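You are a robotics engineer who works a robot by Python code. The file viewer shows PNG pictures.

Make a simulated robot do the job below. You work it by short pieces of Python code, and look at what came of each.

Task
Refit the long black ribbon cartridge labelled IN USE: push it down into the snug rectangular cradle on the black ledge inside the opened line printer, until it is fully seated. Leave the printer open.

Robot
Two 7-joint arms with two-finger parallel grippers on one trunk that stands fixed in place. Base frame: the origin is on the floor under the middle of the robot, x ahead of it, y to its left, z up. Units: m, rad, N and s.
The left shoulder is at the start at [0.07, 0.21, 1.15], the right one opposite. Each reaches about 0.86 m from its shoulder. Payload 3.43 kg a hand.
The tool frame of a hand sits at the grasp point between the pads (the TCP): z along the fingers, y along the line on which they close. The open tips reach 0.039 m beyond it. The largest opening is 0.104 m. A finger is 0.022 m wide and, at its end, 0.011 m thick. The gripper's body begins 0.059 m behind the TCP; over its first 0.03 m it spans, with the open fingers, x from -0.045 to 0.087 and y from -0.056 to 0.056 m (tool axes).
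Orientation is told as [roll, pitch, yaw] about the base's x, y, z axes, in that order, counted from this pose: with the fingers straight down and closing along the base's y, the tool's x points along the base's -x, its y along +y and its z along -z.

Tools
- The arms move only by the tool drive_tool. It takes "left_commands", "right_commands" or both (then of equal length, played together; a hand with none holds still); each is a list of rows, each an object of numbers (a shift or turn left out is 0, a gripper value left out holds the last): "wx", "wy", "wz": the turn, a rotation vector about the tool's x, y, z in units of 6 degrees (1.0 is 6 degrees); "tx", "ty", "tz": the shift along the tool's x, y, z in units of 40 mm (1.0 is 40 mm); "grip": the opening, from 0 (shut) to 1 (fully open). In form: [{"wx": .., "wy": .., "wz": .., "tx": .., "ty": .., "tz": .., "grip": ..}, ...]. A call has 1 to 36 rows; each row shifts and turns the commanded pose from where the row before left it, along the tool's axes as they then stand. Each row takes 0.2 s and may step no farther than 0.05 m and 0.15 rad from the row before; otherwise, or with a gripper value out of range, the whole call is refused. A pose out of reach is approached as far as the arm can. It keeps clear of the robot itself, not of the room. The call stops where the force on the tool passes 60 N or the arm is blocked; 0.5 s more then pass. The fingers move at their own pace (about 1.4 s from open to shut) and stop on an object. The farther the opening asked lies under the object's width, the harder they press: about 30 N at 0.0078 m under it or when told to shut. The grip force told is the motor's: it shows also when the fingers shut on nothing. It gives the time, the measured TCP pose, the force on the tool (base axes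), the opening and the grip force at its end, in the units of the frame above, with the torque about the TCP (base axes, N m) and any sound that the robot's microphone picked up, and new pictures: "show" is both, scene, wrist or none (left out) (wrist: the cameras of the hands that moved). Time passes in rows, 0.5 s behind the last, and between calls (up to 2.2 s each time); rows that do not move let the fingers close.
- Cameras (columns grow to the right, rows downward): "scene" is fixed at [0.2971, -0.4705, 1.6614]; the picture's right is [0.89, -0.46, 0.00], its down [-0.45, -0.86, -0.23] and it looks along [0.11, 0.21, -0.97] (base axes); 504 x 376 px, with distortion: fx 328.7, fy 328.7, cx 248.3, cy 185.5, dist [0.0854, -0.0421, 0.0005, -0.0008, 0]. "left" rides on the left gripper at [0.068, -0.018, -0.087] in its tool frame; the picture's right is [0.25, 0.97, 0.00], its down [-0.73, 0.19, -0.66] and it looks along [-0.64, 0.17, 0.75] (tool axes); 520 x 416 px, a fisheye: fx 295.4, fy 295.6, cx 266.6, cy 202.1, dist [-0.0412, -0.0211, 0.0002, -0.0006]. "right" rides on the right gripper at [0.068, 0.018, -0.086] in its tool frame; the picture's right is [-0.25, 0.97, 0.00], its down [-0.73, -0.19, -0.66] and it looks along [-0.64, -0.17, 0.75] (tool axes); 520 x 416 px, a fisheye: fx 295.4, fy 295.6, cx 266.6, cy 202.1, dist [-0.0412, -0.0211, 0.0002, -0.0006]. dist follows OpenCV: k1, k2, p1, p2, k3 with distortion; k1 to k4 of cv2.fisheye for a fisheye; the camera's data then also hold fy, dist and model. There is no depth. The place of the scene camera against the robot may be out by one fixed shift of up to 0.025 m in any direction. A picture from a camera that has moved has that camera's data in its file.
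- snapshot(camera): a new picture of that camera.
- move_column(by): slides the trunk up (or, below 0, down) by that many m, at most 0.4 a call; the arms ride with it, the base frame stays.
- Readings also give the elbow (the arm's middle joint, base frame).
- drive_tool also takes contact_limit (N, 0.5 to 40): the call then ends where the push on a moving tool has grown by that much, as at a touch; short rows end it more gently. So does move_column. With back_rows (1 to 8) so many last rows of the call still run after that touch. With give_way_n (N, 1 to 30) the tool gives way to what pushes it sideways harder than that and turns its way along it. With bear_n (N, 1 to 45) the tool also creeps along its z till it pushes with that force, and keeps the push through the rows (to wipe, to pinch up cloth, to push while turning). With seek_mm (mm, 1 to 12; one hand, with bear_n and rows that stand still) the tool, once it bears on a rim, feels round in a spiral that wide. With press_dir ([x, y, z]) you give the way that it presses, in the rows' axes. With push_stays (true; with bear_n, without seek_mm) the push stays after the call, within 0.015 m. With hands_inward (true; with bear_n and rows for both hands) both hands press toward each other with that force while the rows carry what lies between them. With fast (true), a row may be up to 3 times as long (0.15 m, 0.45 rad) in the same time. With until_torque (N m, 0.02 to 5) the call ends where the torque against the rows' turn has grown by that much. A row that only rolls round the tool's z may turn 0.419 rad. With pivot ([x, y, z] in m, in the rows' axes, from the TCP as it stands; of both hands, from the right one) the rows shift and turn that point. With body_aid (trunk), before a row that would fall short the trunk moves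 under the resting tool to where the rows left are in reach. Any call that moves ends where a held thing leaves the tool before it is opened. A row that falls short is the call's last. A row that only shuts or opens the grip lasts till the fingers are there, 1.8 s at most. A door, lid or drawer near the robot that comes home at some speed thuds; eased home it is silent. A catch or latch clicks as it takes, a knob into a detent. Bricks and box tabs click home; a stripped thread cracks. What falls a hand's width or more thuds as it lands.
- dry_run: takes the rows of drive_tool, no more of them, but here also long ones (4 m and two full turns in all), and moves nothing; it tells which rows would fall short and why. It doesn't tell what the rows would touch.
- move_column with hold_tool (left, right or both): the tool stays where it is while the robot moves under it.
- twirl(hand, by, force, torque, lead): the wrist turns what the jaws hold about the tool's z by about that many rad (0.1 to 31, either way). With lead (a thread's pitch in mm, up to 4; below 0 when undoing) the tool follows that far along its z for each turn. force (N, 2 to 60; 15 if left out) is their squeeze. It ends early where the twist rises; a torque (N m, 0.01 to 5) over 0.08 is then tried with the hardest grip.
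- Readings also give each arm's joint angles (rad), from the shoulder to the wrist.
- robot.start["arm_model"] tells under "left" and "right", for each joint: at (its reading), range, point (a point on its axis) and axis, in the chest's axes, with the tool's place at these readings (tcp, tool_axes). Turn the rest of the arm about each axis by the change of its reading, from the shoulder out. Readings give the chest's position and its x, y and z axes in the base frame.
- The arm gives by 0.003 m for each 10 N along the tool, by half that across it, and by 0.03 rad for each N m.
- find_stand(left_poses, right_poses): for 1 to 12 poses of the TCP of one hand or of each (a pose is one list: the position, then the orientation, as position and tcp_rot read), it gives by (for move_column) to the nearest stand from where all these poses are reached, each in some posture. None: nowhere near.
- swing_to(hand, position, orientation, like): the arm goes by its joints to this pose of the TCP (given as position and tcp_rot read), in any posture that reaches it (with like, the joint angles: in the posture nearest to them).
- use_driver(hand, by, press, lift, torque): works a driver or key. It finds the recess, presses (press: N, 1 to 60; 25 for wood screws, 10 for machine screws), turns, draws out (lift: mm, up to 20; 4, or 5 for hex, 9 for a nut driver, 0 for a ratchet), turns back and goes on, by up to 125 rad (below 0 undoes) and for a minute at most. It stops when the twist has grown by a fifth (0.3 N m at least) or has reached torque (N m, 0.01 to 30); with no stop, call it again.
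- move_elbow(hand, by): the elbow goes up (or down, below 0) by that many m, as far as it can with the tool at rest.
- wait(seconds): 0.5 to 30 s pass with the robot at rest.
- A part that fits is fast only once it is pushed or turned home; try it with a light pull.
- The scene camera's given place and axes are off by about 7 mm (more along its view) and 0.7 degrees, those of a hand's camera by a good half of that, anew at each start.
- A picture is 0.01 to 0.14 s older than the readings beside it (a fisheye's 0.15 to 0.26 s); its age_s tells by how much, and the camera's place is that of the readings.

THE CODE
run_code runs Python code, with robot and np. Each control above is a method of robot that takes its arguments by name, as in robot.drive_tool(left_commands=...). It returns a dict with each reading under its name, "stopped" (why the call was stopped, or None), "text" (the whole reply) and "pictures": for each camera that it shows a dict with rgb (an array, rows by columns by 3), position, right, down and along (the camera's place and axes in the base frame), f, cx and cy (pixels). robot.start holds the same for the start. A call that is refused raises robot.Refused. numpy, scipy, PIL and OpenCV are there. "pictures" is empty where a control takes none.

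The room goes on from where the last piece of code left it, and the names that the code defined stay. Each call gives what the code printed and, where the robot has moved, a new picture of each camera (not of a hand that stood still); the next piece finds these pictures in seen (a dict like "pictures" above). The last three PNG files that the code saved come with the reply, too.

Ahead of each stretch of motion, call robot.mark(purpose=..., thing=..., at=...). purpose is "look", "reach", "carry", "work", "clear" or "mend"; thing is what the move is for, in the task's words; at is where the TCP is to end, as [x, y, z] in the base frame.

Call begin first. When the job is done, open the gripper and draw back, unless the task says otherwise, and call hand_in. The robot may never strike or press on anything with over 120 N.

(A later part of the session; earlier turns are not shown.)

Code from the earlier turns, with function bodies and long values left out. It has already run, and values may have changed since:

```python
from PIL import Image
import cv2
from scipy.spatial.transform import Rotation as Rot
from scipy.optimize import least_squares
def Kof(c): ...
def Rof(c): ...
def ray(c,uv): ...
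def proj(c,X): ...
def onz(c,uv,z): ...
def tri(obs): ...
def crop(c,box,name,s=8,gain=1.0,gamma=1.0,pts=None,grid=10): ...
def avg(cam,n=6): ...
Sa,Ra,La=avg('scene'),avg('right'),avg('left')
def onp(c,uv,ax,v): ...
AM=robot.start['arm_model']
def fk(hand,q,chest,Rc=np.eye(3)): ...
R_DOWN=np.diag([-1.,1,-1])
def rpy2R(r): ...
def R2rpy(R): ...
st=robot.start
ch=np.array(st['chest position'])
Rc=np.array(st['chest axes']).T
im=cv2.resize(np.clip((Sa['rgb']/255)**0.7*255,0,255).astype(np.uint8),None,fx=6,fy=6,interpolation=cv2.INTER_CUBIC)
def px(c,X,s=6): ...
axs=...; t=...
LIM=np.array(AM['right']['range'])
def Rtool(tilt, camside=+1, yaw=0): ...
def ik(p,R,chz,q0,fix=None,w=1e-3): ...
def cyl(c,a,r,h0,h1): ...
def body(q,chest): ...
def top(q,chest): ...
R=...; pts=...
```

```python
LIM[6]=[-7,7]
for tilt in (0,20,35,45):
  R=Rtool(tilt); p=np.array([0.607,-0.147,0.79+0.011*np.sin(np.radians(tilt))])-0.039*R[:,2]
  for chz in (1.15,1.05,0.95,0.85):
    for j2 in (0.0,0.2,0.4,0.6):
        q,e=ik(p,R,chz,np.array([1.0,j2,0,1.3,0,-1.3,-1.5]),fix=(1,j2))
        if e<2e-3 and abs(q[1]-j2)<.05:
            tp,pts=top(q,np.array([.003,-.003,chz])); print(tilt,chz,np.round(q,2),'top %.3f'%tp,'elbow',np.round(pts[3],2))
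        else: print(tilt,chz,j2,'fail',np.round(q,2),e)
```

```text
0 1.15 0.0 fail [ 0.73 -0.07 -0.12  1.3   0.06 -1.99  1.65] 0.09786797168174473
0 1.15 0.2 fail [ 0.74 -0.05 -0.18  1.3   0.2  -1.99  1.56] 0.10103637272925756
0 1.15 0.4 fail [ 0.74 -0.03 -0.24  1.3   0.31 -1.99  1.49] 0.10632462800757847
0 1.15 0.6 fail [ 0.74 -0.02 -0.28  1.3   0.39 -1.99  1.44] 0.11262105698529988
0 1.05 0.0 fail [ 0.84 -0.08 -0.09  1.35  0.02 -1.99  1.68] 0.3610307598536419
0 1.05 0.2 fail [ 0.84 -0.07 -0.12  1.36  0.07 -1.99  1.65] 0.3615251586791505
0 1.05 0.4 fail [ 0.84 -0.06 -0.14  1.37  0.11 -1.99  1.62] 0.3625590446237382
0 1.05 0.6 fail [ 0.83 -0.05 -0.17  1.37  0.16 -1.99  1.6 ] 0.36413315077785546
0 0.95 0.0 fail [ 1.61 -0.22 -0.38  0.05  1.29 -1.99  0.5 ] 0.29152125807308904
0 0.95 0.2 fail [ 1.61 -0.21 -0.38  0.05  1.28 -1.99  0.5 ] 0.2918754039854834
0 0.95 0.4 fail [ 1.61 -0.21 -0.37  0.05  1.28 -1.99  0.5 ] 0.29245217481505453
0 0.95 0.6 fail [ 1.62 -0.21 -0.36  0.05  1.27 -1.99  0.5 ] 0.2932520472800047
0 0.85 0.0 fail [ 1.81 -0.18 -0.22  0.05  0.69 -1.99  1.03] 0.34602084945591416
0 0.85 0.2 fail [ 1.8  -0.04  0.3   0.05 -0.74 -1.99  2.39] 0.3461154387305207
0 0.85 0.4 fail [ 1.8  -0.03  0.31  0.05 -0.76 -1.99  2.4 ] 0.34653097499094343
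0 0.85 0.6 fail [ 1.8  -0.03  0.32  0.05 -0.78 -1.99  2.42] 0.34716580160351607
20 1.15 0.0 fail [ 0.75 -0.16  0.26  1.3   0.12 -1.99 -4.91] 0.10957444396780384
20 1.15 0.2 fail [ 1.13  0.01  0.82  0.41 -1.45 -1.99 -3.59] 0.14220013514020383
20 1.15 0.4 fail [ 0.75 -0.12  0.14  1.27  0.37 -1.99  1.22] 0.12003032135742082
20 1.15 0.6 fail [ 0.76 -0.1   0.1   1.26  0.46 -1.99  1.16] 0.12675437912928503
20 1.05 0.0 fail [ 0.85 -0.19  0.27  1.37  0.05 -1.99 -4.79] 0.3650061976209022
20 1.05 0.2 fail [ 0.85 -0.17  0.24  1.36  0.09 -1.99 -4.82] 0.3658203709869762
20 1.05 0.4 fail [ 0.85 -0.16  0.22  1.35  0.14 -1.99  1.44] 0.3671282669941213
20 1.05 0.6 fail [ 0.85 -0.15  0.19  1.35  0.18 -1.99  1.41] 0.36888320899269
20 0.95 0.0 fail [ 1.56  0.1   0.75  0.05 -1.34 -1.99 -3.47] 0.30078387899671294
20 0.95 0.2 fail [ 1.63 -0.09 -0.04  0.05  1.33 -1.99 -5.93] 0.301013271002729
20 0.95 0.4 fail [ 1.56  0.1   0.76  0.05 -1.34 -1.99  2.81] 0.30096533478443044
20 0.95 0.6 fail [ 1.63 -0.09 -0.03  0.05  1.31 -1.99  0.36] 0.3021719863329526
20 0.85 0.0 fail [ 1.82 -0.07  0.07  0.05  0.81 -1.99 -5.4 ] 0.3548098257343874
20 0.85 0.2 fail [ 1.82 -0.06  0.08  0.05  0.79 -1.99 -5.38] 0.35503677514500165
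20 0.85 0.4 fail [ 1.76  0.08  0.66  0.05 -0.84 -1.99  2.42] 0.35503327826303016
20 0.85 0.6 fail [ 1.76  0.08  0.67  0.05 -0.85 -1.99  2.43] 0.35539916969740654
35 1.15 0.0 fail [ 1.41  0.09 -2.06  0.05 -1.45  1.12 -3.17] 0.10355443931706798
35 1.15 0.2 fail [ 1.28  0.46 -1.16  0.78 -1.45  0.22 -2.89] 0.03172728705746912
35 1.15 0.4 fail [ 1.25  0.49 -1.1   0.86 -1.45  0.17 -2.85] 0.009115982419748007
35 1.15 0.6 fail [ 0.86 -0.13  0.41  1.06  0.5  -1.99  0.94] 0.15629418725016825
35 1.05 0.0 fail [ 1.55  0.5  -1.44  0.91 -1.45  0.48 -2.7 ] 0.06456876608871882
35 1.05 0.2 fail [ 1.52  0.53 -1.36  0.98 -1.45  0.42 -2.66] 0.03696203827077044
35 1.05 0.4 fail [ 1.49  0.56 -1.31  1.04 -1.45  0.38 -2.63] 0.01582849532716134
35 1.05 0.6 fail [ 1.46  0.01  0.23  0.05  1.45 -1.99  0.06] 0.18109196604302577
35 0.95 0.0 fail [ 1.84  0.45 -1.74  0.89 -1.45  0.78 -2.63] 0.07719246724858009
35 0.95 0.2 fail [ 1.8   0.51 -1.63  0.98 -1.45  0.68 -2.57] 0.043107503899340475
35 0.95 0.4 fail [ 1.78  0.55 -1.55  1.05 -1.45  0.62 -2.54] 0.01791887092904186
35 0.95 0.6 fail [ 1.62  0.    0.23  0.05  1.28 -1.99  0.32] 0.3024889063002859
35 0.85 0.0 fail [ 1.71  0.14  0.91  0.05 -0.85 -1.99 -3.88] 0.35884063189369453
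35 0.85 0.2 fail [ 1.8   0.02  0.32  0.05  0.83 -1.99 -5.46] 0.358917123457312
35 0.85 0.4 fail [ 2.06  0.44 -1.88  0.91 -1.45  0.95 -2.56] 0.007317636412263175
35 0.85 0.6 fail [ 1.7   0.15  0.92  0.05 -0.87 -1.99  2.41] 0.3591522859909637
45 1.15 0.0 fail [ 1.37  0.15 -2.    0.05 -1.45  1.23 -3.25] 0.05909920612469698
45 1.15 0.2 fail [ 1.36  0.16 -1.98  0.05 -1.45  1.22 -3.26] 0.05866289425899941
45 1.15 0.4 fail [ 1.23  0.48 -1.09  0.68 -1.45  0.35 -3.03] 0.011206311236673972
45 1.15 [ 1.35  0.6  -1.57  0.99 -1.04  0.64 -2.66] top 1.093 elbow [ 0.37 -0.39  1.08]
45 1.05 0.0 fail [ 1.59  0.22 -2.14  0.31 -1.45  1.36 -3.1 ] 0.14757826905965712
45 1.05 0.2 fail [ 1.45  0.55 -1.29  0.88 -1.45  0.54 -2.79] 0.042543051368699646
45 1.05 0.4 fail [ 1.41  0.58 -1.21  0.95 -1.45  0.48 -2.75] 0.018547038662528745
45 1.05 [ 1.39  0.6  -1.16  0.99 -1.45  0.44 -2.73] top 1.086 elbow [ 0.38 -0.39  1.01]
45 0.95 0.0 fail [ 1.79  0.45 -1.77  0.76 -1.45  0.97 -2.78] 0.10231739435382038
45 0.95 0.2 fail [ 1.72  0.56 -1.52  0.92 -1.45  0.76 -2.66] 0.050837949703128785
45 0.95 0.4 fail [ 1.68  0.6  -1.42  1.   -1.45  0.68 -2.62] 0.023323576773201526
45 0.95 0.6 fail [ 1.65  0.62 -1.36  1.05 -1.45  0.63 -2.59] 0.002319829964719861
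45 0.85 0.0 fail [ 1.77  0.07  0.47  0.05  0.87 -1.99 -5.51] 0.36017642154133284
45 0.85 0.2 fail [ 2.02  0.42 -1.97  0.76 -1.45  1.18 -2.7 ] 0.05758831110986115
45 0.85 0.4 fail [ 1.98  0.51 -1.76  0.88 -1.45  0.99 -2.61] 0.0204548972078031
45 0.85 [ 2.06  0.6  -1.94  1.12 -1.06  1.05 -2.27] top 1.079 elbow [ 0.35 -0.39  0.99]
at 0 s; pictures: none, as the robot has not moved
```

```python
import time
m_=AM['right'];PP=np.array(m_['point']);AA=np.array(m_['axis']);AA/=np.linalg.norm(AA,axis=1)[:,None];Q0=np.array(m_['at'])
KK=[np.array([[0,-a[2],a[1]],[a[2],0,-a[0]],[-a[1],a[0],0]]) for a in AA];KK2=[k@k for k in KK];I3=np.eye(3);TC=np.array(m_['tcp']);TA=np.array(m_['tool_axes']).T
fk_slow=fk
def fk(hand,q,chest,Rc=I3):
    if hand!='right': return fk_slow(hand,q,chest,Rc)
    R=I3;t=np.zeros(3);pts=np.empty((7,3));axs=np.empty((7,3));d=np.asarray(q)-Q0;s=np.sin(d);c=1-np.cos(d)
    for i in range(7):
        pts[i]=R@PP[i]+t;axs[i]=R@AA[i];R=R@(I3+s[i]*KK[i]+c[i]*KK2[i]);t=pts[i]-R@PP[i]
    return pts@Rc.T+chest,axs@Rc.T,Rc@(R@TC+t)+chest,Rc@R@TA
def ikn(p,R,chz,q,it=60):
    c=np.array([.003,-.003,chz]);q=np.array(q,float)
    for k in range(it):
        pts,axs,t,Rt=fk('right',q,c)
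        e=np.concatenate([(p-t)*3,cv2.Rodrigues(R@Rt.T)[0][:,0]]);n=np.linalg.norm(e)
        if n<1e-3: break
        J=np.concatenate([np.cross(axs,t-pts).T*3,axs.T])
        dq=J.T@np.linalg.solve(J@J.T+1e-3*np.eye(6),e)
        bl=((q<=LIM[:,0]+.051)&(dq<0))|((q>=LIM[:,1]-.051)&(dq>0))
        if bl.any():
            J[:,bl]=0;dq=J.T@np.linalg.solve(J@J.T+1e-3*np.eye(6),e)
        q=np.clip(q+dq*min(1,.5/max(1e-9,np.abs(dq).max())),LIM[:,0]+.05,LIM[:,1]-.05)
    q[6]=(q[6]+np.pi)%(2*np.pi)-np.pi
    return q,n
rng=np.random.default_rng(0);t0=time.time()
for tilt in (-45,-30,0,30,45,55):
  R=Rtool(tilt,1 if tilt>=0 else -1); p=np.array([0.607,-0.147,0.787+0.011*abs(np.sin(np.radians(tilt)))])-0.039*R[:,2]
  for chz in (1.32,1.25,1.15,1.0,0.85,0.75,0.65):
    res={}
    for k in range(25):
        q,e=ikn(p,R,chz,rng.uniform(LIM[:,0],LIM[:,1]),40)
        if e<2e-3:
            tp,pts=top(q,np.array([.003,-.003,chz])); key=q[5]>-1.57
            if key not in res or tp<res[key][0]: res[key]=(tp,q,pts[3])
    for k,(tp,q,el) in res.items(): print(tilt,chz,np.round(q,2),'top %.3f'%tp,'elbow',np.round(el,2))
print(time.time()-t0)
```

```text
-45 1.25 [ 0.98 -0.31 -0.96  0.21  0.4  -1.63 -1.33] top 1.037 elbow [ 0.35 -0.08  1.08]
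-45 1.15 [ 1.08 -0.34 -1.24  0.23  1.18 -1.94 -2.12] top 1.019 elbow [ 0.36 -0.07  1.01]
-45 1.15 [ 1.35 -0.34  2.34  0.09  1.17  1.57  3.13] top 1.083 elbow [ 0.4  -0.11  1.06]
-30 1.32 [ 0.93 -0.27 -0.65  0.2   0.39 -1.38 -1.39] top 1.084 elbow [ 0.36 -0.1   1.14]
-30 1.25 [ 0.96 -0.32 -0.65  0.28  1.08 -1.49 -2.07] top 1.052 elbow [ 0.36 -0.08  1.08]
-30 1.25 [ 0.93 -0.28 -0.73  0.37  1.05 -1.58 -2.03] top 1.052 elbow [ 0.35 -0.09  1.07]
0 1.32 [ 0.73 -0.17 -0.08  0.74  0.74 -1.46  1.01] top 1.092 elbow [ 0.33 -0.15  1.08]
0 1.25 [ 1.27  0.17 -1.45  0.68 -1.37 -0.23 -2.68] top 1.166 elbow [ 0.41 -0.24  1.15]
0 1.25 [ 0.66 -0.08 -0.04  1.13 -0.15 -1.79  1.8 ] top 1.070 elbow [ 0.31 -0.18  0.99]
0 1.15 [ 1.53  0.25 -1.72  1.   -1.42  0.06 -2.39] top 1.157 elbow [ 0.42 -0.27  1.13]
0 1.0 [ 2.13  0.13 -2.52  1.31 -0.85  0.75 -1.95] top 1.146 elbow [ 0.38 -0.24  1.17]
0 0.85 [ 2.24 -0.01 -2.48  0.88 -1.4   1.07 -2.5 ] top 1.129 elbow [ 0.36 -0.19  1.05]
30 1.32 [ 0.76 -0.02  0.64  0.64 -0.62 -1.51  1.76] top 1.062 elbow [ 0.33 -0.22  1.08]
30 1.25 [ 1.13  0.33 -1.04  0.51 -1.36  0.01 -3.13] top 1.130 elbow [ 0.39 -0.3   1.12]
30 1.25 [ 0.79 -0.14  0.36  0.92  0.8  -1.82  0.63] top 1.076 elbow [ 0.34 -0.17  1.02]
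30 1.15 [ 1.36  0.53 -1.41  1.02 -1.28  0.29 -2.65] top 1.119 elbow [ 0.39 -0.36  1.09]
30 1.0 [ 1.67  0.56 -1.5   1.13 -1.42  0.46 -2.49] top 1.114 elbow [ 0.39 -0.37  1.04]
30 0.85 [ 2.33  0.42 -2.52  1.26 -0.46  1.13 -1.83] top 1.102 elbow [ 0.33 -0.34  1.06]
30 0.75 [ 2.12  0.34 -2.51  0.6   1.31  1.76 -0.18] top 1.038 elbow [ 0.37 -0.31  0.91]
30 0.65 [ 2.22  0.26 -2.39  0.38  0.6   1.96 -0.73] top 1.048 elbow [ 0.36 -0.28  0.85]
45 1.32 [ 0.9   0.12  0.87  0.18 -0.33 -1.38  1.33] top 1.050 elbow [ 0.36 -0.28  1.12]
45 1.25 [ 1.08 -0.    0.9   0.31  1.11 -1.52  0.09] top 1.094 elbow [ 0.39 -0.23  1.1 ]
45 1.25 [ 0.83 -0.13  0.79  0.85  0.31 -1.84  0.85] top 1.049 elbow [ 0.35 -0.19  1.03]
45 1.15 [ 1.25  0.54 -1.25  0.83 -1.31  0.47 -2.89] top 1.085 elbow [ 0.38 -0.37  1.06]
45 1.0 [ 1.91  0.66 -2.23  1.33 -0.45  0.89 -2.03] top 1.072 elbow [ 0.35 -0.41  1.08]
45 0.85 [ 2.19  0.61 -2.29  1.27 -0.49  1.12 -1.88] top 1.063 elbow [ 0.33 -0.39  1.01]
45 0.75 [ 2.01  0.45 -2.31  0.6   1.42  1.7  -0.1 ] top 1.002 elbow [ 0.38 -0.34  0.87]
45 0.65 [ 2.09  0.36 -2.06  0.4   0.86  1.96 -0.43] top 1.011 elbow [ 0.37 -0.31  0.81]
55 1.25 [ 1.19  0.45 -2.31  0.62  0.36  1.1  -1.83] top 1.040 elbow [ 0.37 -0.34  1.11]
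55 1.25 [ 0.88 -0.05  1.12  0.66 -0.19 -1.81  1.17] top 1.008 elbow [ 0.35 -0.22  1.03]
55 1.15 [ 1.53  0.58 -2.48  1.04  0.35  0.95 -1.76] top 1.042 elbow [ 0.38 -0.39  1.11]
55 1.0 [ 1.86  0.7  -2.35  1.31 -0.05  0.98 -1.84] top 1.026 elbow [ 0.35 -0.42  1.06]
55 0.85 [-0.96  2.49  0.61  1.29  0.25  1.14 -1.42] top 1.005 elbow [ 0.32 -0.41  1.  ]
55 0.75 [ 2.01  0.51 -2.42  0.68  1.42  1.47 -0.2 ] top 0.975 elbow [ 0.37 -0.37  0.87]
55 0.65 [ 2.    0.41 -1.85  0.41  1.03  1.96 -0.25] top 0.977 elbow [ 0.38 -0.32  0.78]
4.957970857620239
at 0 s; pictures: none, as the robot has not moved
```

```python
Sa=avg('scene',24)
crop(Sa,(375,225,445,280),'a.png',s=20,gain=2.5,gamma=0.8,grid=5)
crop(Sa,(320,230,390,280),'b.png',s=20,gain=3.5,gamma=0.8,grid=5)
Ra=avg('right',12);La=avg('left',12)
crop(Ra,(170,200,290,340),'c.png',s=9,gain=3,gamma=0.8,grid=10)
```

```text
at 0 s; pictures: a.png, b.png, c.png
```

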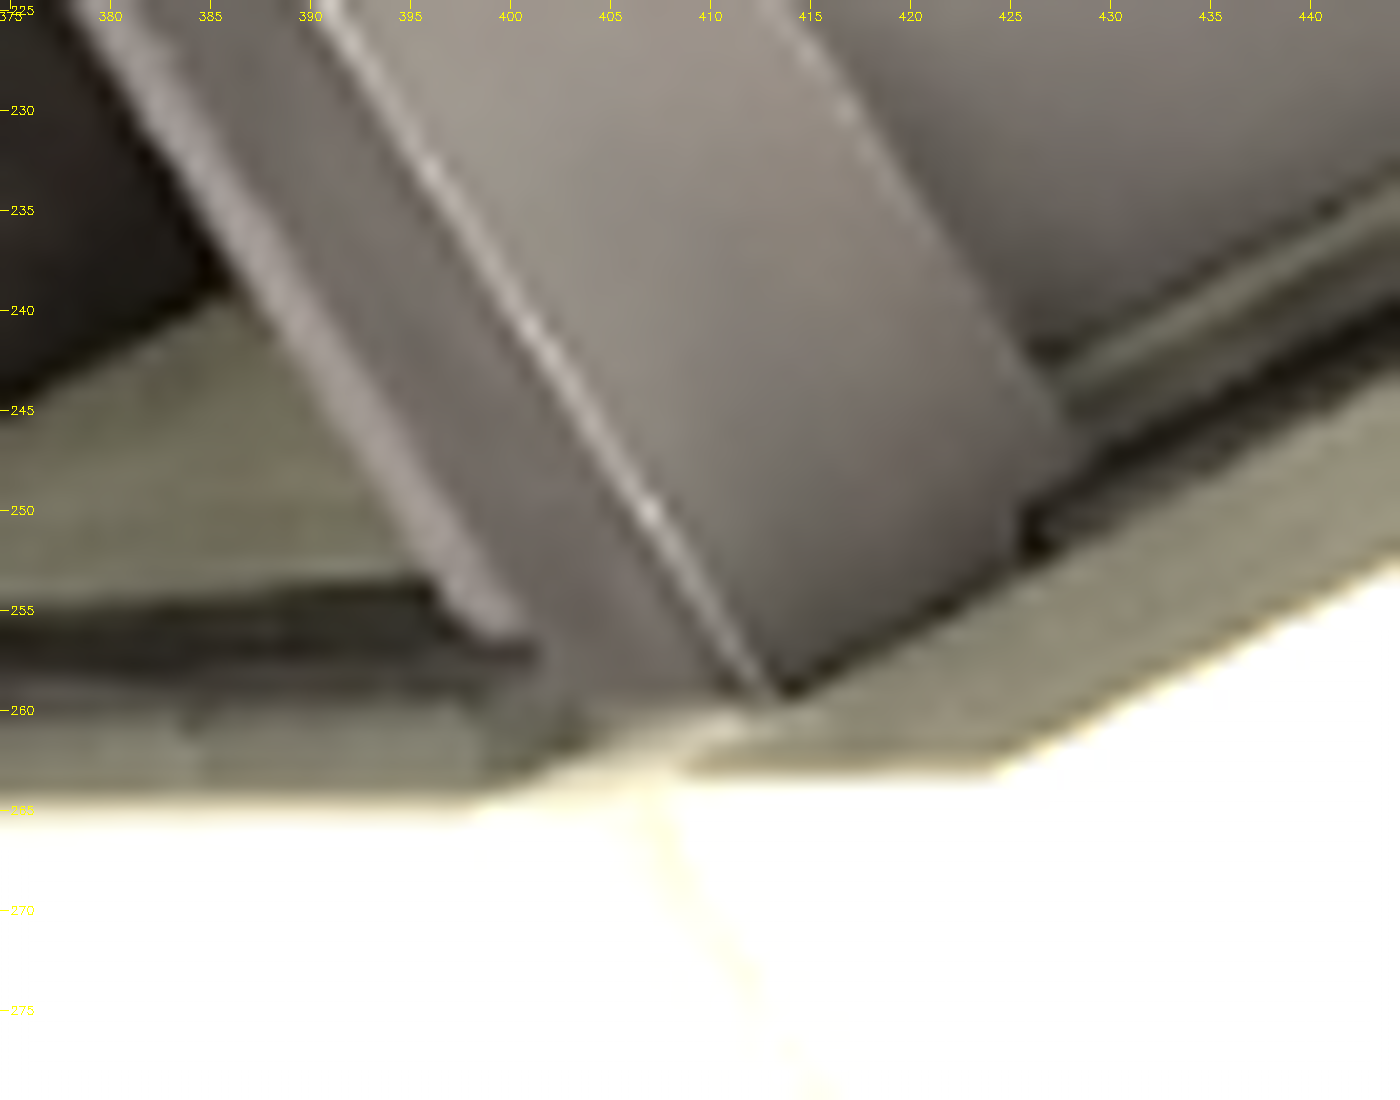

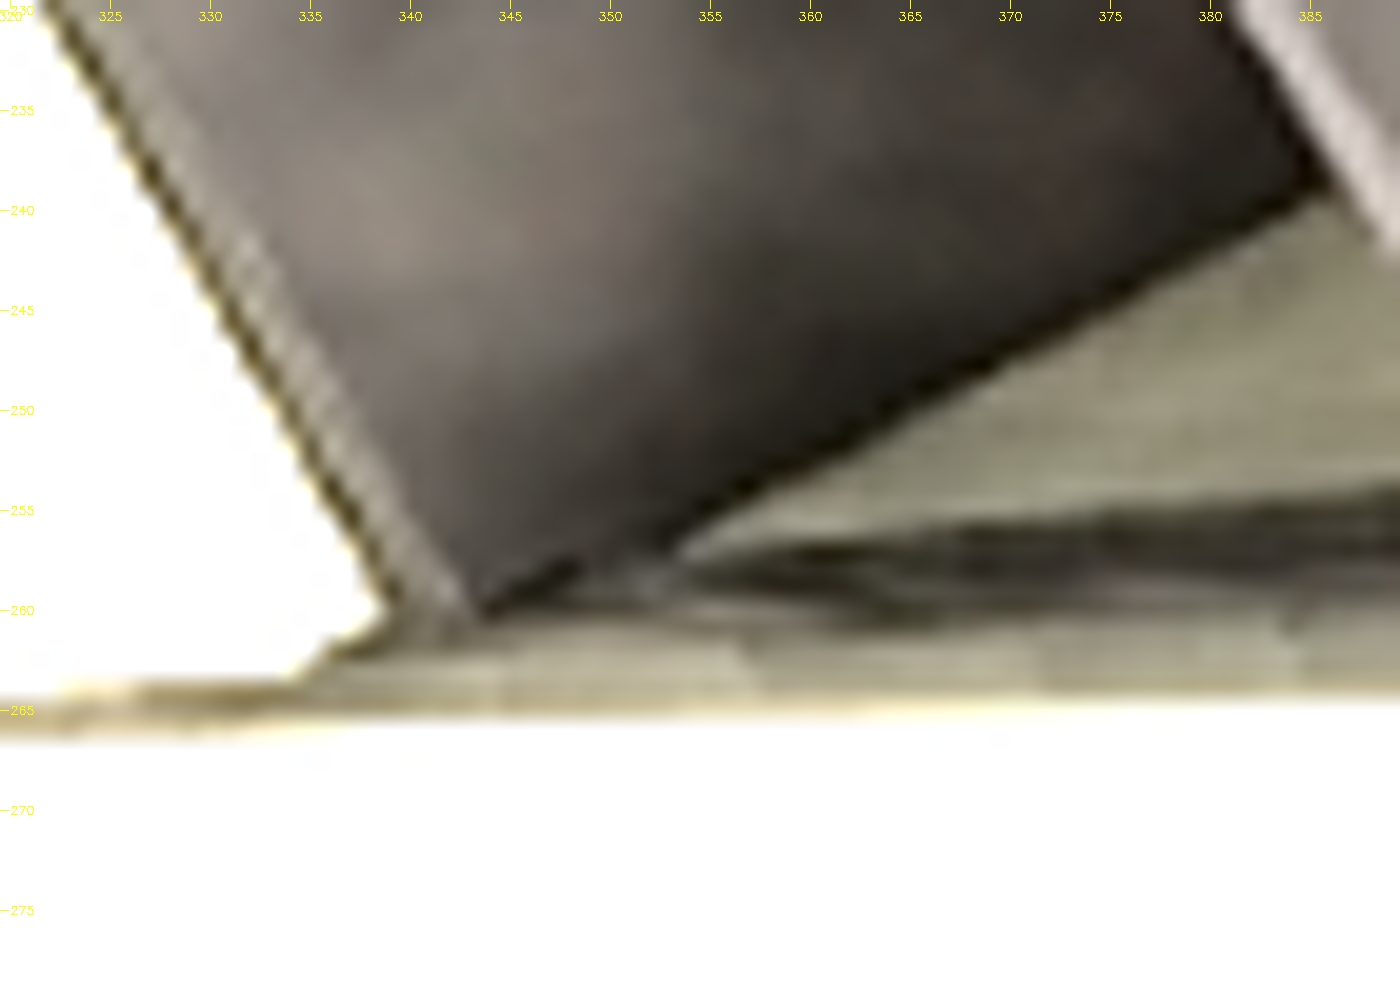

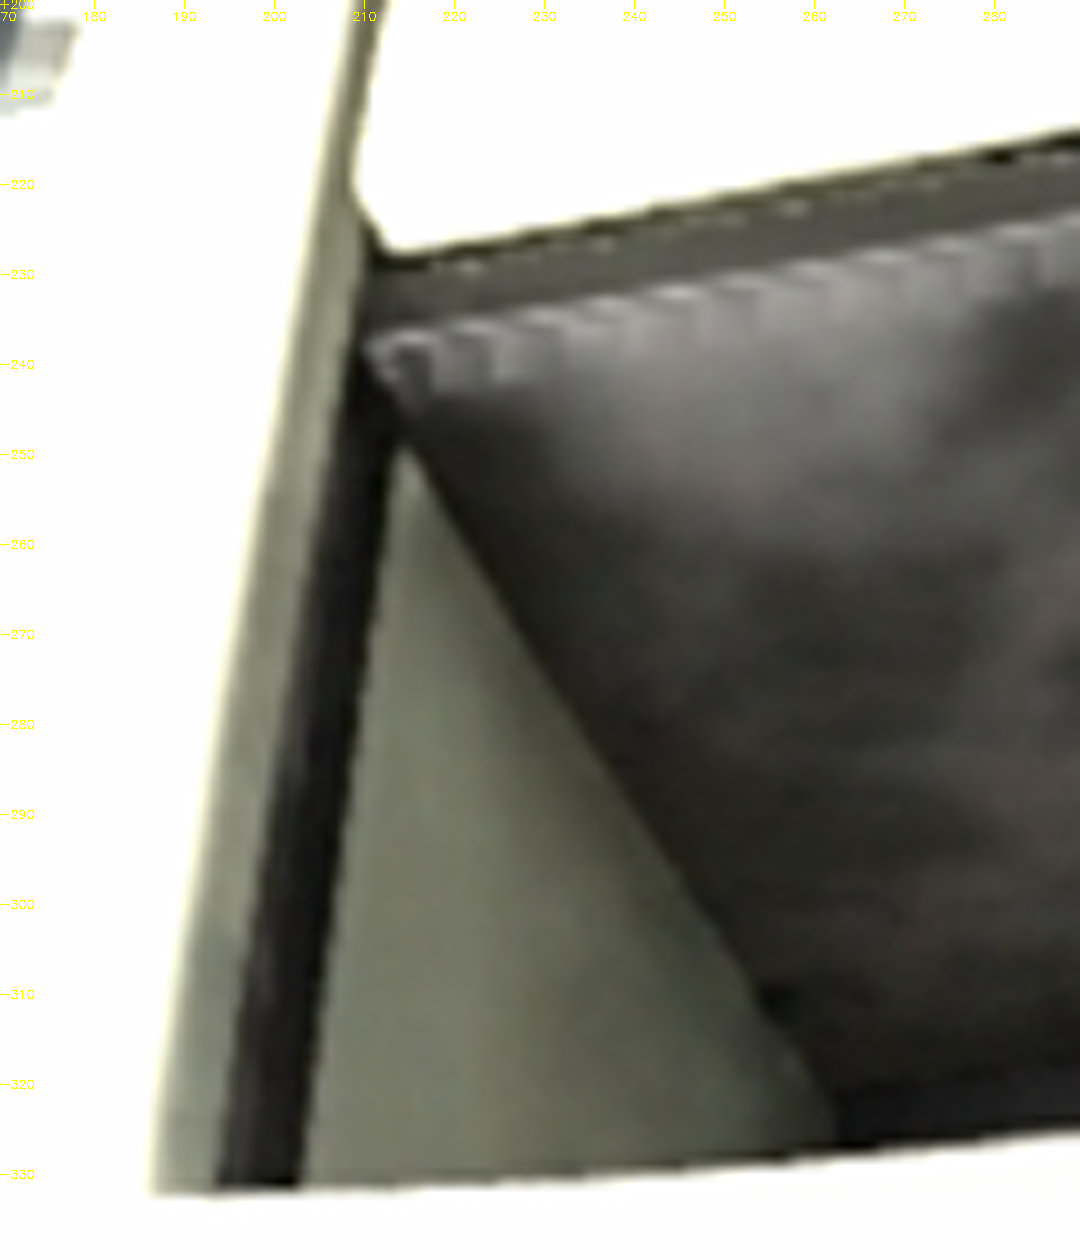

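```python
for z in (0.70,0.73,0.76):
    print(z,'door bottom scene',onz(Sa,(45,47),z),onz(Sa,(198,23),z),'left',onz(La,(407,191),z),onz(La,(519,50),z))
print('grey thing',onz(Sa,(78,108),0),onz(Sa,(45,48),0),onz(La,(473,17),0),onz(La,(513,55),0))
# gripper outline from scene picture (left hand), plane y = tcp y
def sp(X,Y): return ((X+450)/6-.5,Y/6-.5)
tl=np.array(st['left_position'])
for n,(X,Y),dy in [('tip l',(538,600),-.058),('tip r',(595,580),-.058),('body l',(415,432),-.054),('body r',(548,380),-.054),('purple low',(562,243),-.015),('purple low0',(562,243),0.),('purple top',(495,92),0.),('cam',(210,395),-.03)]:
    print(n,onp(Sa,sp(X,Y),1,tl[1]+dy)-tl)
R=Rtool(50)
for name,tip in [('stool',[0.296,-0.56,0.58]),('pre',[0.296,-0.56,0.70]),('way',[0.44,-0.24,0.81]),('cradle',[0.607,-0.137,0.80])]:
  p=np.array(tip)-0.039*R[:,2]
  for chz in (0.9,0.85,0.8):
    res=[]
    for k in range(30):
        q,e=ikn(p,R,chz,np.array(st['right_joint angles'])+rng.normal(0,.7,7)*[1,1,1,1,1,1,0]+[0,0,0,-1,.5,0,-4],60)
        if e<2e-3:
            tp,pts=top(q,np.array([.003,-.003,chz])); res.append((q[4],q,tp,pts[3]))
    res.sort(key=lambda r:r[0])
    for r in [res[i] for i in np.linspace(0,len(res)-1,4).astype(int)] if res else []: print(name,chz,np.round(r[1],2),'top %.3f'%r[2],np.round(r[3],2))
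print(R2rpy(R))
```

```text
0.7 door bottom scene [0.0368 0.4459 0.7   ] [0.5147 0.3074 0.7   ] left [0.4943 0.3243 0.7   ] [0.096  0.4332 0.7   ]
0.73 door bottom scene [0.0449 0.4173 0.73  ] [0.5079 0.2832 0.73  ] left [0.4761 0.2987 0.73  ] [0.1064 0.3997 0.73  ]
0.76 door bottom scene [0.053  0.3887 0.76  ] [0.5011 0.2589 0.76  ] left [0.4579 0.2731 0.76  ] [0.1168 0.3663 0.76  ]
grey thing [-0.13    0.6886  0.    ] [-0.155   1.1073  0.    ] [-0.0869  0.8227  0.    ] [-0.083   1.1744  0.    ]
tip l [-0.0127 -0.058  -0.0303]
tip r [ 0.0091 -0.058  -0.0339]
body l [-0.0226 -0.054   0.0768]
body r [ 0.0214 -0.054   0.0738]
purple low [ 0.0454 -0.015   0.0774]
purple low0 [ 0.0474 -0.      0.0585]
purple top [ 0.044  -0.      0.1259]
cam [-0.071  -0.03    0.0962]
stool 0.9 [-1.1   1.89 -0.06  0.97 -0.43  1.56 -3.06] top 0.000 [ 0.18 -0.55  0.92]
stool 0.9 [-1.06  1.88 -0.11  0.99 -0.29  1.55 -2.94] top 0.000 [ 0.18 -0.55  0.93]
stool 0.9 [-1.02  1.85 -0.2   1.01  0.04  1.54 -2.66] top 0.000 [ 0.17 -0.55  0.93]
stool 0.9 [ 0.9   1.38 -1.94  0.65  1.14  1.88 -1.54] top 0.000 [ 0.14 -0.55  0.83]
stool 0.85 [-1.1   2.   -0.11  0.89 -0.99  1.72  2.68] top 0.000 [ 0.21 -0.53  0.89]
stool 0.85 [-0.86  1.95 -0.26  1.02 -0.62  1.61  3.08] top 0.000 [ 0.18 -0.54  0.91]
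stool 0.85 [-0.68  1.91 -0.48  1.1   0.    1.57 -2.66] top 0.000 [ 0.16 -0.55  0.92]
stool 0.85 [ 1.25  1.46 -2.15  0.76  1.2   1.96 -1.39] top 0.000 [ 0.13 -0.56  0.82]
stool 0.8 [-1.01  2.1  -0.35  0.91 -1.11  1.88  2.5 ] top 0.000 [ 0.23 -0.52  0.87]
stool 0.8 [-0.61  2.01 -0.48  1.1  -0.55  1.65 -3.11] top 0.000 [ 0.17 -0.54  0.9 ]
stool 0.8 [-0.45  1.96 -0.69  1.14  0.22  1.62 -2.43] top 0.000 [ 0.14 -0.55  0.9 ]
stool 0.8 [-0.63  1.71 -0.29  0.9   1.11  1.89 -1.45] top 0.000 [ 0.12 -0.56  0.82]
pre 0.9 [-0.99  2.15 -0.44  0.92 -1.12  1.96  2.45] top 0.000 [ 0.24 -0.52  0.98]
pre 0.9 [-0.7   2.07 -0.45  1.05 -0.81  1.73  2.9 ] top 0.000 [ 0.19 -0.53  1.01]
pre 0.9 [-0.37  1.97 -0.74  1.15  0.32  1.65 -2.31] top 0.000 [ 0.13 -0.54  1.01]
pre 0.9 [-0.44  1.7  -0.39  0.92  1.12  1.96 -1.37] top 0.000 [ 0.11 -0.56  0.92]
pre 0.85 [-0.77  2.2  -0.59  1.   -0.99  1.96  2.61] top 0.000 [ 0.22 -0.51  0.97]
pre 0.85 [-0.7   2.18 -0.58  1.03 -0.91  1.89  2.73] top 0.000 [ 0.21 -0.51  0.98]
pre 0.85 [-0.41  2.11 -0.65  1.15 -0.42  1.74 -2.96] top 0.000 [ 0.16 -0.52  1.  ]
pre 0.85 [-0.1   1.8  -0.67  1.    0.99  1.96 -1.43] top 0.000 [ 0.1  -0.56  0.91]
pre 0.8 [-0.57  2.25 -0.69  1.05 -0.79  1.96  2.86] top 0.000 [ 0.2  -0.5   0.96]
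pre 0.8 [-0.39  2.2  -0.69  1.12 -0.5   1.85 -3.04] top 0.000 [ 0.16 -0.51  0.97]
pre 0.8 [-0.14  2.09 -0.79  1.15  0.25  1.81 -2.24] top 0.000 [ 0.11 -0.53  0.95]
pre 0.8 [ 0.01  1.91 -0.73  1.05  0.79  1.96 -1.57] top 0.000 [ 0.09 -0.55  0.9 ]
way 0.9 [ 1.59  1.21 -1.1   1.8  -1.42  0.8  -2.27] top 0.000 [ 0.22 -0.53  0.92]
way 0.9 [-0.91  1.91  1.14  1.86 -0.98  0.91 -2.15] top 0.000 [ 0.19 -0.54  0.98]
way 0.9 [-0.4   2.16  0.2   1.9  -0.22  1.   -1.88] top 0.000 [ 0.17 -0.5   1.08]
way 0.9 [ 2.52  0.37  2.51  1.82  1.3   0.83 -1.37] top 0.000 [ 0.28 -0.35  1.15]
way 0.85 [ 1.88  1.18 -1.32  1.75 -1.42  0.89 -2.23] top 0.000 [ 0.22 -0.53  0.91]
way 0.85 [-0.37  2.11  0.4   1.85 -0.45  1.08 -1.88] top 0.000 [ 0.16 -0.51  1.02]
way 0.85 [-0.31  2.19  0.22  1.86 -0.21  1.1  -1.79] top 0.000 [ 0.16 -0.5   1.04]
way 0.85 [-0.33  2.49 -0.24  1.84  0.63  1.07 -1.46] top 0.000 [ 0.19 -0.43  1.1 ]
way 0.8 [ 2.16  1.13 -1.56  1.67 -1.42  1.   -2.23] top 0.000 [ 0.22 -0.52  0.9 ]
way 0.8 [-0.36  2.11  0.57  1.77 -0.62  1.17 -1.89] top 0.000 [ 0.16 -0.51  0.98]
way 0.8 [-0.29  2.17  0.39  1.79 -0.39  1.19 -1.79] top 0.000 [ 0.16 -0.5   0.99]
way 0.8 [-0.27  2.5  -0.22  1.76  0.76  1.16 -1.25] top 0.000 [ 0.17 -0.43  1.06]
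cradle 0.9 [ 1.73  0.63 -1.4   1.04 -1.42  0.76 -2.53] top 1.062 [ 0.37 -0.39  0.96]
cradle 0.9 [-1.04  2.48  0.82  1.34 -0.26  1.04 -1.79] top 1.047 [ 0.33 -0.41  1.03]
cradle 0.9 [-1.    2.52  0.65  1.34  0.01  1.05 -1.62] top 1.041 [ 0.33 -0.4   1.04]
cradle 0.9 [-0.99  2.52  0.65  1.35  0.02  1.05 -1.62] top 1.041 [ 0.33 -0.4   1.04]
cradle 0.85 [ 1.89  0.59 -1.55  0.98 -1.42  0.9  -2.52] top 1.063 [ 0.37 -0.38  0.95]
cradle 0.85 [-0.97  2.5   0.85  1.29 -0.32  1.12 -1.76] top 1.045 [ 0.33 -0.41  1.  ]
cradle 0.85 [-0.94  2.52  0.72  1.3  -0.1   1.13 -1.62] top 1.038 [ 0.32 -0.4   1.01]
cradle 0.85 [-0.93  2.52  0.72  1.3  -0.09  1.13 -1.61] top 1.038 [ 0.32 -0.4   1.01]
cradle 0.8 [ 2.05  0.51 -1.78  0.86 -1.41  1.1  -2.55] top 1.070 [ 0.36 -0.36  0.95]
cradle 0.8 [ 2.05  0.51 -1.78  0.86 -1.41  1.1  -2.55] top 1.070 [ 0.36 -0.36  0.95]
cradle 0.8 [ 2.05  0.51 -1.78  0.86 -1.41  1.1  -2.55] top 1.070 [ 0.36 -0.36  0.95]
cradle 0.8 [ 2.12  0.58 -1.94  1.06 -1.04  1.16 -2.23] top 1.062 [ 0.34 -0.38  0.95]
[ 0.      0.8727 -1.5708]
at 0 s; pictures: none, as the robot has not moved
```

```python
TILT=54
# cartridge axis from the start picture of the right camera
c4=np.array([onz(Ra,p,0.594) for p in [(101,82),(116,115.5),(260.5,20.5),(271,64)]]);print(c4,c4.mean(0))
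d=(c4[2]+c4[3]-c4[0]-c4[1]);print('yaw',np.degrees(-np.arctan2(d[0],d[1])))
RG=Rtool(TILT); print(R2rpy(RG))
tipg=np.array([0.295,-0.546,0.581]); pg=tipg-0.039*RG[:,2]; ppre=pg+[0,0,0.075]; DZ=0.27
qs,e=ikn(ppre,RG,1.15-DZ,[-0.45,1.97,-0.7,1.1,0.25,1.7,-2.35]);print(qs,e)
q0=np.array(st['right_joint angles'])
for s in np.linspace(0,1,9):
    pts,axs,t,Rt=fk('right',q0+(qs-q0)*s,ch);print(np.round(t,3),np.round(t+Rt@[.087,.018,-.087],3),np.round(pts[3],3))
pc=np.array([0.607,-0.127,0.80])-0.039*RG[:,2]
print(robot.find_stand(right_poses=[list(p)+list(R2rpy(RG)) for p in (pg,ppre,pc,pc-[0,0,.03])])['text'])
q=qs
for tip in [tipg,tipg+[0,0,.05],[0.33,-0.44,0.72],[0.38,-0.33,0.79],[0.44,-0.23,0.81],[0.5,-0.17,0.81],[0.55,-0.14,0.81],[0.607,-0.127,0.805],[0.607,-0.127,0.775]]:
    q,e=ikn(np.array(tip)-0.039*RG[:,2],RG,1.15-DZ,q);print(np.round(q,2),round(e,4),round(top(q,np.array([.003,-.003,1.15-DZ]))[0],3))
```

```text
[[ 0.2596 -0.7095  0.594 ]
 [ 0.3315 -0.7109  0.594 ]
 [ 0.2592 -0.4209  0.594 ]
 [ 0.3322 -0.4239  0.594 ]] [ 0.2956 -0.5663  0.594 ]
yaw -0.026158516024518977
[ 0.      0.9425 -1.5708]
[-0.4475  1.9168 -0.66    1.1499  0.268   1.6518 -2.3659] 0.00010576044183578594
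[ 0.289 -0.421  0.96 ] [ 0.201 -0.403  1.047] [ 0.099 -0.528  1.31 ]
[ 0.307 -0.403  0.947] [ 0.225 -0.447  1.029] [ 0.107 -0.531  1.301]
[ 0.33  -0.398  0.941] [ 0.268 -0.492  0.994] [ 0.115 -0.534  1.292]
[ 0.351 -0.409  0.939] [ 0.327 -0.529  0.959] [ 0.121 -0.537  1.283]
[ 0.365 -0.433  0.938] [ 0.388 -0.555  0.946] [ 0.126 -0.54   1.273]
[ 0.367 -0.466  0.939] [ 0.43  -0.57   0.963] [ 0.13  -0.543  1.263]
[ 0.356 -0.503  0.94 ] [ 0.434 -0.577  1.003] [ 0.133 -0.546  1.254]
[ 0.332 -0.541  0.944] [ 0.392 -0.582  1.044] [ 0.135 -0.548  1.244]
[ 0.295 -0.577  0.949] [ 0.313 -0.597  1.071] [ 0.136 -0.55   1.234]
by: -0.3
[-0.92  1.82 -0.28  1.04  0.3   1.6  -2.41] 0.0001 0
[-0.57  1.87 -0.58  1.11  0.35  1.63 -2.32] 0.0 0
[-0.22  2.14 -0.73  1.61  0.33  1.4  -2.16] 0.0005 0
[-0.15  2.25 -0.45  1.85  0.27  1.23 -1.89] 0.0001 0
[-0.37  2.29 -0.03  1.9   0.25  1.03 -1.66] 0.0 0
[-0.62  2.38  0.24  1.77  0.29  0.94 -1.53] 0.0 1.005
[-0.78  2.47  0.39  1.59  0.33  0.96 -1.44] 0.0004 1.03
[-0.98  2.52  0.62  1.33  0.2   1.07 -1.47] 0.0003 1.022
[-1.03  2.51  0.6   1.35  0.21  1.03 -1.51] 0.0001 0.996
at 0 s; pictures: scene
```

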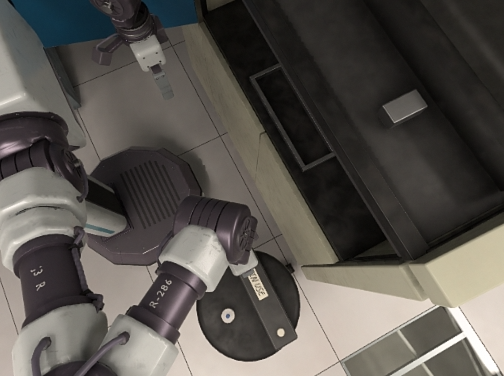

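```python
DZ=0.30
qs,e=ikn(ppre,RG,1.15-DZ,[-0.40,2.0,-0.7,1.15,0.25,1.7,-2.3]);print(qs,e)
print(max((lambda o:(o[2]+o[3]@[.087,.018,-.087])[0])(fk('right',q0+(qs-q0)*s,ch)) for s in np.linspace(0,1,41)))
robot.mark(purpose='reach',thing='ribbon cartridge labelled IN USE',at=[float(v) for v in pg])
r=robot.swing_to(hand='right',position=[float(v) for v in ppre+[0,0,DZ]],orientation=[float(v) for v in R2rpy(RG)],like=[float(v) for v in qs])
print(r['text']); r1=r
R1=avg('right',10);S1=avg('scene',10);L1=avg('left',6)
```

```text
[-0.3331  1.9553 -0.7283  1.1738  0.2653  1.6861 -2.3317] 1.754187708657424e-05
0.43638184693842574
time: 6.1
left_position: [0.3105, -0.0156, 1.0315]
left_tcp_rot: [0.003, 0.001, 0.0]
left_contact_force: [0.8, 0.4, 0.7]
left_torque: [0.04, 0.01, 0.03]
left_grip_width: 0.1038
left_finger_force: 0.1
left_joint angles: [2.061, 0.084, -1.421, 2.26, -1.381, 0.489, -2.45]
left_elbow: [0.3813, 0.2105, 1.3192]
right_position: [0.294, -0.5786, 0.9783]
right_tcp_rot: [-0.002, 0.937, -1.574]
right_contact_force: [-0.2, -0.7, 0.2]
right_torque: [0.01, -0.01, 0.02]
right_grip_width: 0.104
right_finger_force: 0.1
right_joint angles: [-0.293, 1.965, -0.773, 1.192, 0.328, 1.679, -2.278]
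right_elbow: [0.1245, -0.5458, 1.2572]
trunk travel left (down, up): [-0.645, 0.295]
chest position: [0.0036, -0.0026, 1.149]
chest axes: [[1.0, 0.0, -0.0027], [0.0, 1.0, 0.0027], [0.0027, -0.0027, 1.0]]
at 6 s; pictures: scene, right
```

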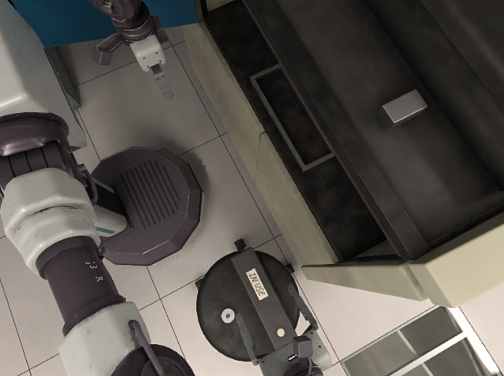

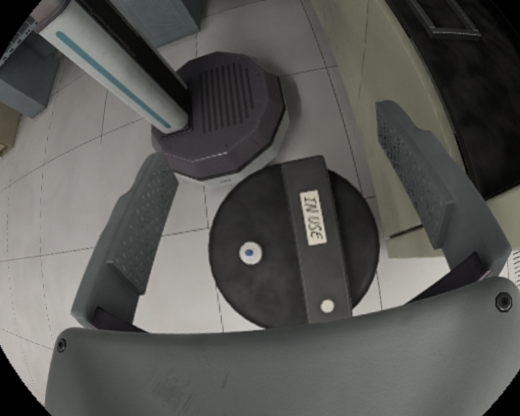

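```python
from scipy.ndimage import map_coordinates, gaussian_filter1d
def gray(c,lin=False):
    g=c['rgb'].astype(np.float64).mean(2)/255
    return g**2.2 if lin else g
def edge_pts(c,A,B,pol=0,w=3,n=20,lin=False,f0=0.1,f1=0.9):
    # sub-pixel edge points near the projection of 3D segment A-B ; pol: sign of the gradient along left normal, 0 any
    g=gray(c,lin);out=[]
    A=np.array(A,float);B=np.array(B,float)
    for s in np.linspace(f0,f1,n):
        X=A+(B-A)*s;p,p2=proj(c,[X,X+(B-A)*1e-3]);t=(p2-p)/np.linalg.norm(p2-p);nn=np.array([-t[1],t[0]])
        if not(3<p[0]<g.shape[1]-4 and 3<p[1]<g.shape[0]-4): continue
        o=np.arange(-w-1,w+1.01,.1);P_=p+o[:,None]*nn
        v=np.mean([map_coordinates(g,[(P_+k*t)[:,1],(P_+k*t)[:,0]],order=1) for k in (-1,0,1)],0)
        dv=gaussian_filter1d(v,6,order=1);dv=np.abs(dv) if pol==0 else dv*pol;dv[np.abs(o)>w]=0
        i=dv.argmax();out.append(P_[i])
    return np.array(out)
def label_corners(c,C,w=3):
    L=[]
    for i in range(4):
        e=edge_pts(c,C[i],C[(i+1)%4],pol=POL,w=w,n=14,f0=.15,f1=.85)
        D=np.array([ray(c,p) for p in e]);L.append(np.linalg.svd(D)[2][-1])
    out=[]
    for i in range(4):
        d=np.cross(L[i-1],L[i]);d*=np.sign(d@c['along']);out.append(proj(c,c['position']+d)[0])
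    return np.array(out)
POL=-1
LC=np.array([[.2795,-.5745,.593],[.311,-.5745,.593],[.311,-.482,.593],[.2795,-.482,.593]])
lc={}
for n,c in (('Ra',Ra),('R1',R1),('S1',S1)):
    lc[n]=label_corners(c,LC,w=2.2 if n=='S1' else 3);print(n,lc[n],proj(c,LC))
for i in range(4): print(tri([(Ra,lc['Ra'][i]),(R1,lc['R1'][i])]))
crop(R1,(265,145,375,335),'a.png',s=6,gain=1.3,gamma=.8,pts=lc['R1'])
crop(S1,(215,235,335,376),'b.png',s=8,gain=1.2,gamma=.8,pts=lc['S1'])
```

```text
Ra [[171.042   62.0165]
 [177.6079  78.3097]
 [230.7485  61.0946]
 [224.7562  43.6405]] [[169.8996  61.9402]
 [176.5444  78.751 ]
 [230.693   61.1004]
 [224.701   43.0459]]
R1 [[308.173  245.0264]
 [326.4186 242.1039]
 [316.8172 189.2113]
 [299.1495 192.8428]] [[305.6764 246.514 ]
 [324.1963 243.0587]
 [314.2358 189.878 ]
 [296.3476 193.4433]]
S1 [[259.0625 300.1683]
 [267.9702 295.2746]
 [254.0518 267.6277]
 [245.4865 272.492 ]] [[258.933  299.1113]
 [267.9804 294.0342]
 [253.9004 266.2355]
 [245.0008 271.0921]]
(array([ 0.2823, -0.5732,  0.59  ]), [array([0.7, 0.7]), array([-0.9,  0.5])])
(array([ 0.3135, -0.5739,  0.5877]), [array([0.7, 0.7]), array([-0.8,  0.5])])
(array([ 0.3137, -0.4817,  0.5894]), [array([0.9, 1. ]), array([-1. ,  0.7])])
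(array([ 0.2826, -0.482 ,  0.5902]), [array([0.8, 0.9]), array([-0.9,  0.6])])
at 6 s; pictures: a.png, b.png
```

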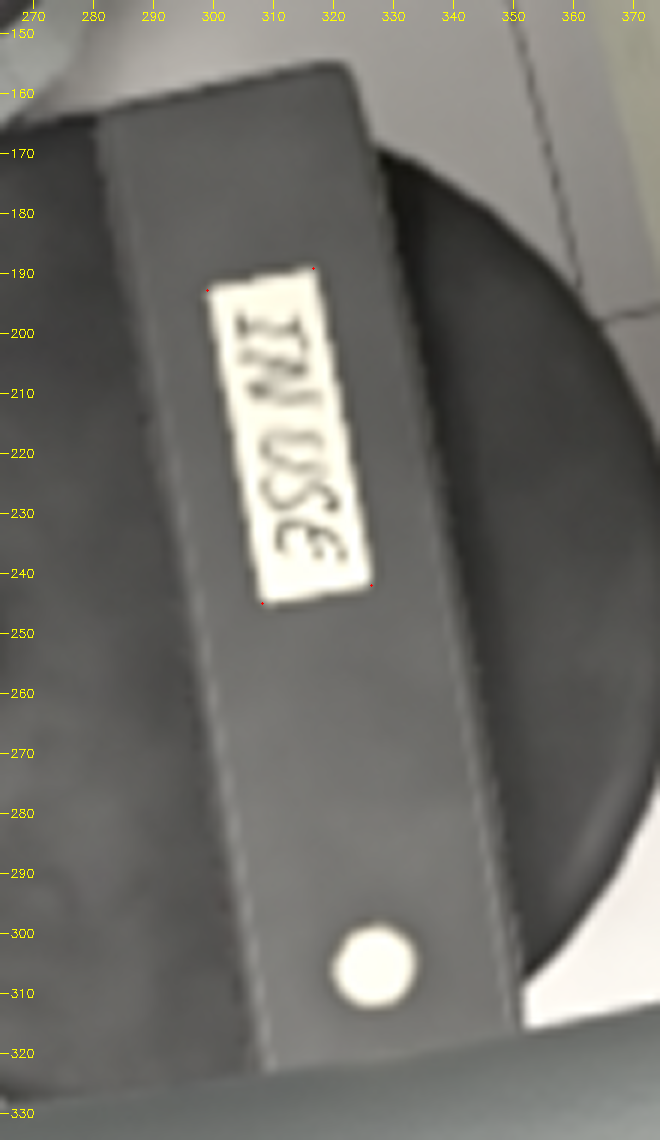

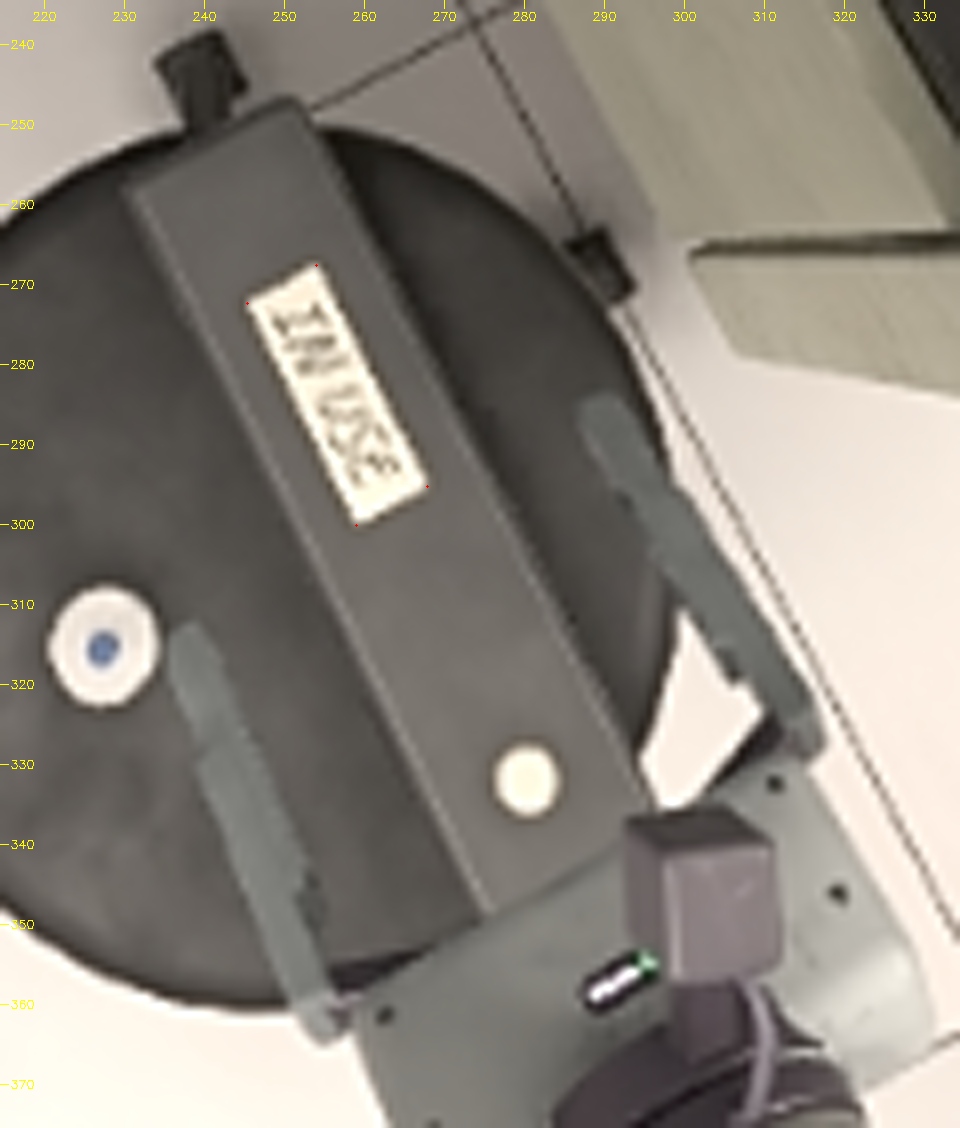

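```python
r=robot.move_column(by=-0.30);print(r['text']);r2=r
R2=avg('right',10);S2=avg('scene',10);L2=avg('left',6)
```

```text
time: 10.4
left_position: [0.3093, -0.0159, 0.7326]
left_tcp_rot: [0.003, 0.001, 0.0]
left_contact_force: [-0.1, -1.5, 0.1]
left_torque: [0.03, 0.0, 0.01]
left_grip_width: 0.1038
left_finger_force: 0.0
left_joint angles: [2.061, 0.08, -1.422, 2.255, -1.381, 0.489, -2.454]
left_elbow: [0.3832, 0.21, 1.0228]
right_position: [0.2947, -0.577, 0.6798]
right_tcp_rot: [-0.002, 0.939, -1.574]
right_contact_force: [-0.3, -0.5, 0.2]
right_torque: [0.03, 0.01, 0.03]
right_grip_width: 0.104
right_finger_force: 0.1
right_joint angles: [-0.295, 1.958, -0.77, 1.183, 0.36, 1.682, -2.248]
right_elbow: [0.124, -0.548, 0.955]
trunk travel left (down, up): [-0.345, 0.595]
chest position: [0.0019, -0.0016, 0.8501]
chest axes: [[1.0, 0.0, -0.0027], [0.0, 1.0, 0.0028], [0.0027, -0.0028, 1.0]]
at 10 s; pictures: scene, right, left
```

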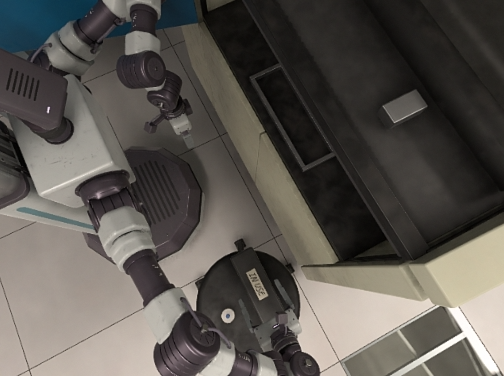

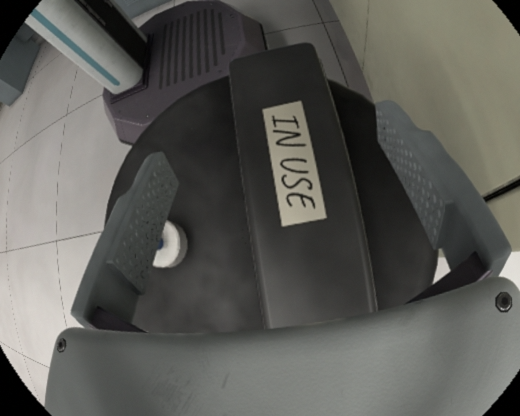

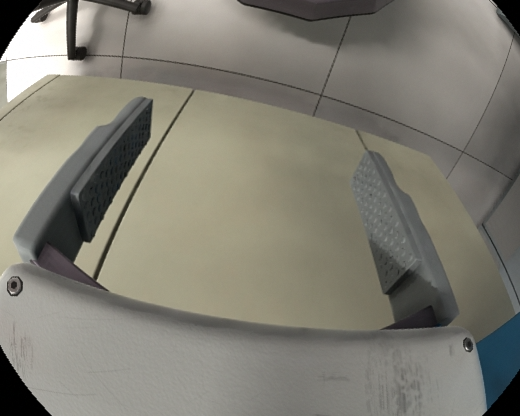

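```python
LC=np.array([[.282,-.5735,.59],[.3135,-.5735,.59],[.3135,-.482,.59],[.282,-.482,.59]])
lc['R2']=label_corners(R2,np.array([onz(R2,p,.59) for p in [(282,226),(326,218),(301,101),(262,110)]]),w=2.5);print(lc['R2'],proj(R2,LC))
for i in range(4): print(tri([(Ra,lc['Ra'][i]),(R1,lc['R1'][i]),(R2,lc['R2'][i])]))
def tool_of(r,h='right'): return np.array(r[h+'_position']),rpy2R(r[h+'_tcp_rot'])
for c,r in ((Ra,st),(R1,r1),(R2,r2)):
    p,R=tool_of(r);print(R.T@(c['position']-p),(R.T@Rof(c)).T.ravel())
crop(R1,(60,140,200,340),'a.png',s=6,gain=1.8,gamma=.9)
crop(R1,(360,90,520,310),'b.png',s=6,gain=1.8,gamma=.9)
crop(R2,(210,30,400,340),'c.png',s=4,gain=2.5,gamma=.9,grid=20)
```

```text
[[281.4407 226.0911]
 [326.3401 217.5515]
 [300.6615 100.1924]
 [261.8085 108.8186]] [[274.7279 220.5631]
 [320.4166 211.9183]
 [295.6277  96.6458]
 [256.3009 105.5596]]
(array([ 0.2833, -0.5752,  0.5828]), [array([1.1, 0.6]), array([0.2, 1.8]), array([-2.7, -2.1])])
(array([ 0.3149, -0.5754,  0.5825]), [array([1. , 0.8]), array([0.2, 1.4]), array([-3.1, -1.5])])
(array([ 0.315 , -0.4819,  0.5845]), [array([1.3, 1.1]), array([-0.1,  1.3]), array([-2.3, -0.5])])
(array([ 0.2835, -0.4821,  0.5847]), [array([1.4, 0.8]), array([-0. ,  1.3]), array([-2.1, -0.4])])
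[ 0.0676  0.0197 -0.0866] [-0.2508  0.9681 -0.0012 -0.7302 -0.1899 -0.6563 -0.6355 -0.1637  0.7545]
[ 0.0702  0.0178 -0.0861] [-0.2529  0.9675  0.001  -0.7303 -0.1902 -0.6561 -0.6346 -0.1666  0.7547]
[ 0.0677  0.0177 -0.0867] [-0.2508  0.968   0.0016 -0.7289 -0.1878 -0.6583 -0.637  -0.1663  0.7527]
at 10 s; pictures: a.png, b.png, c.png
```

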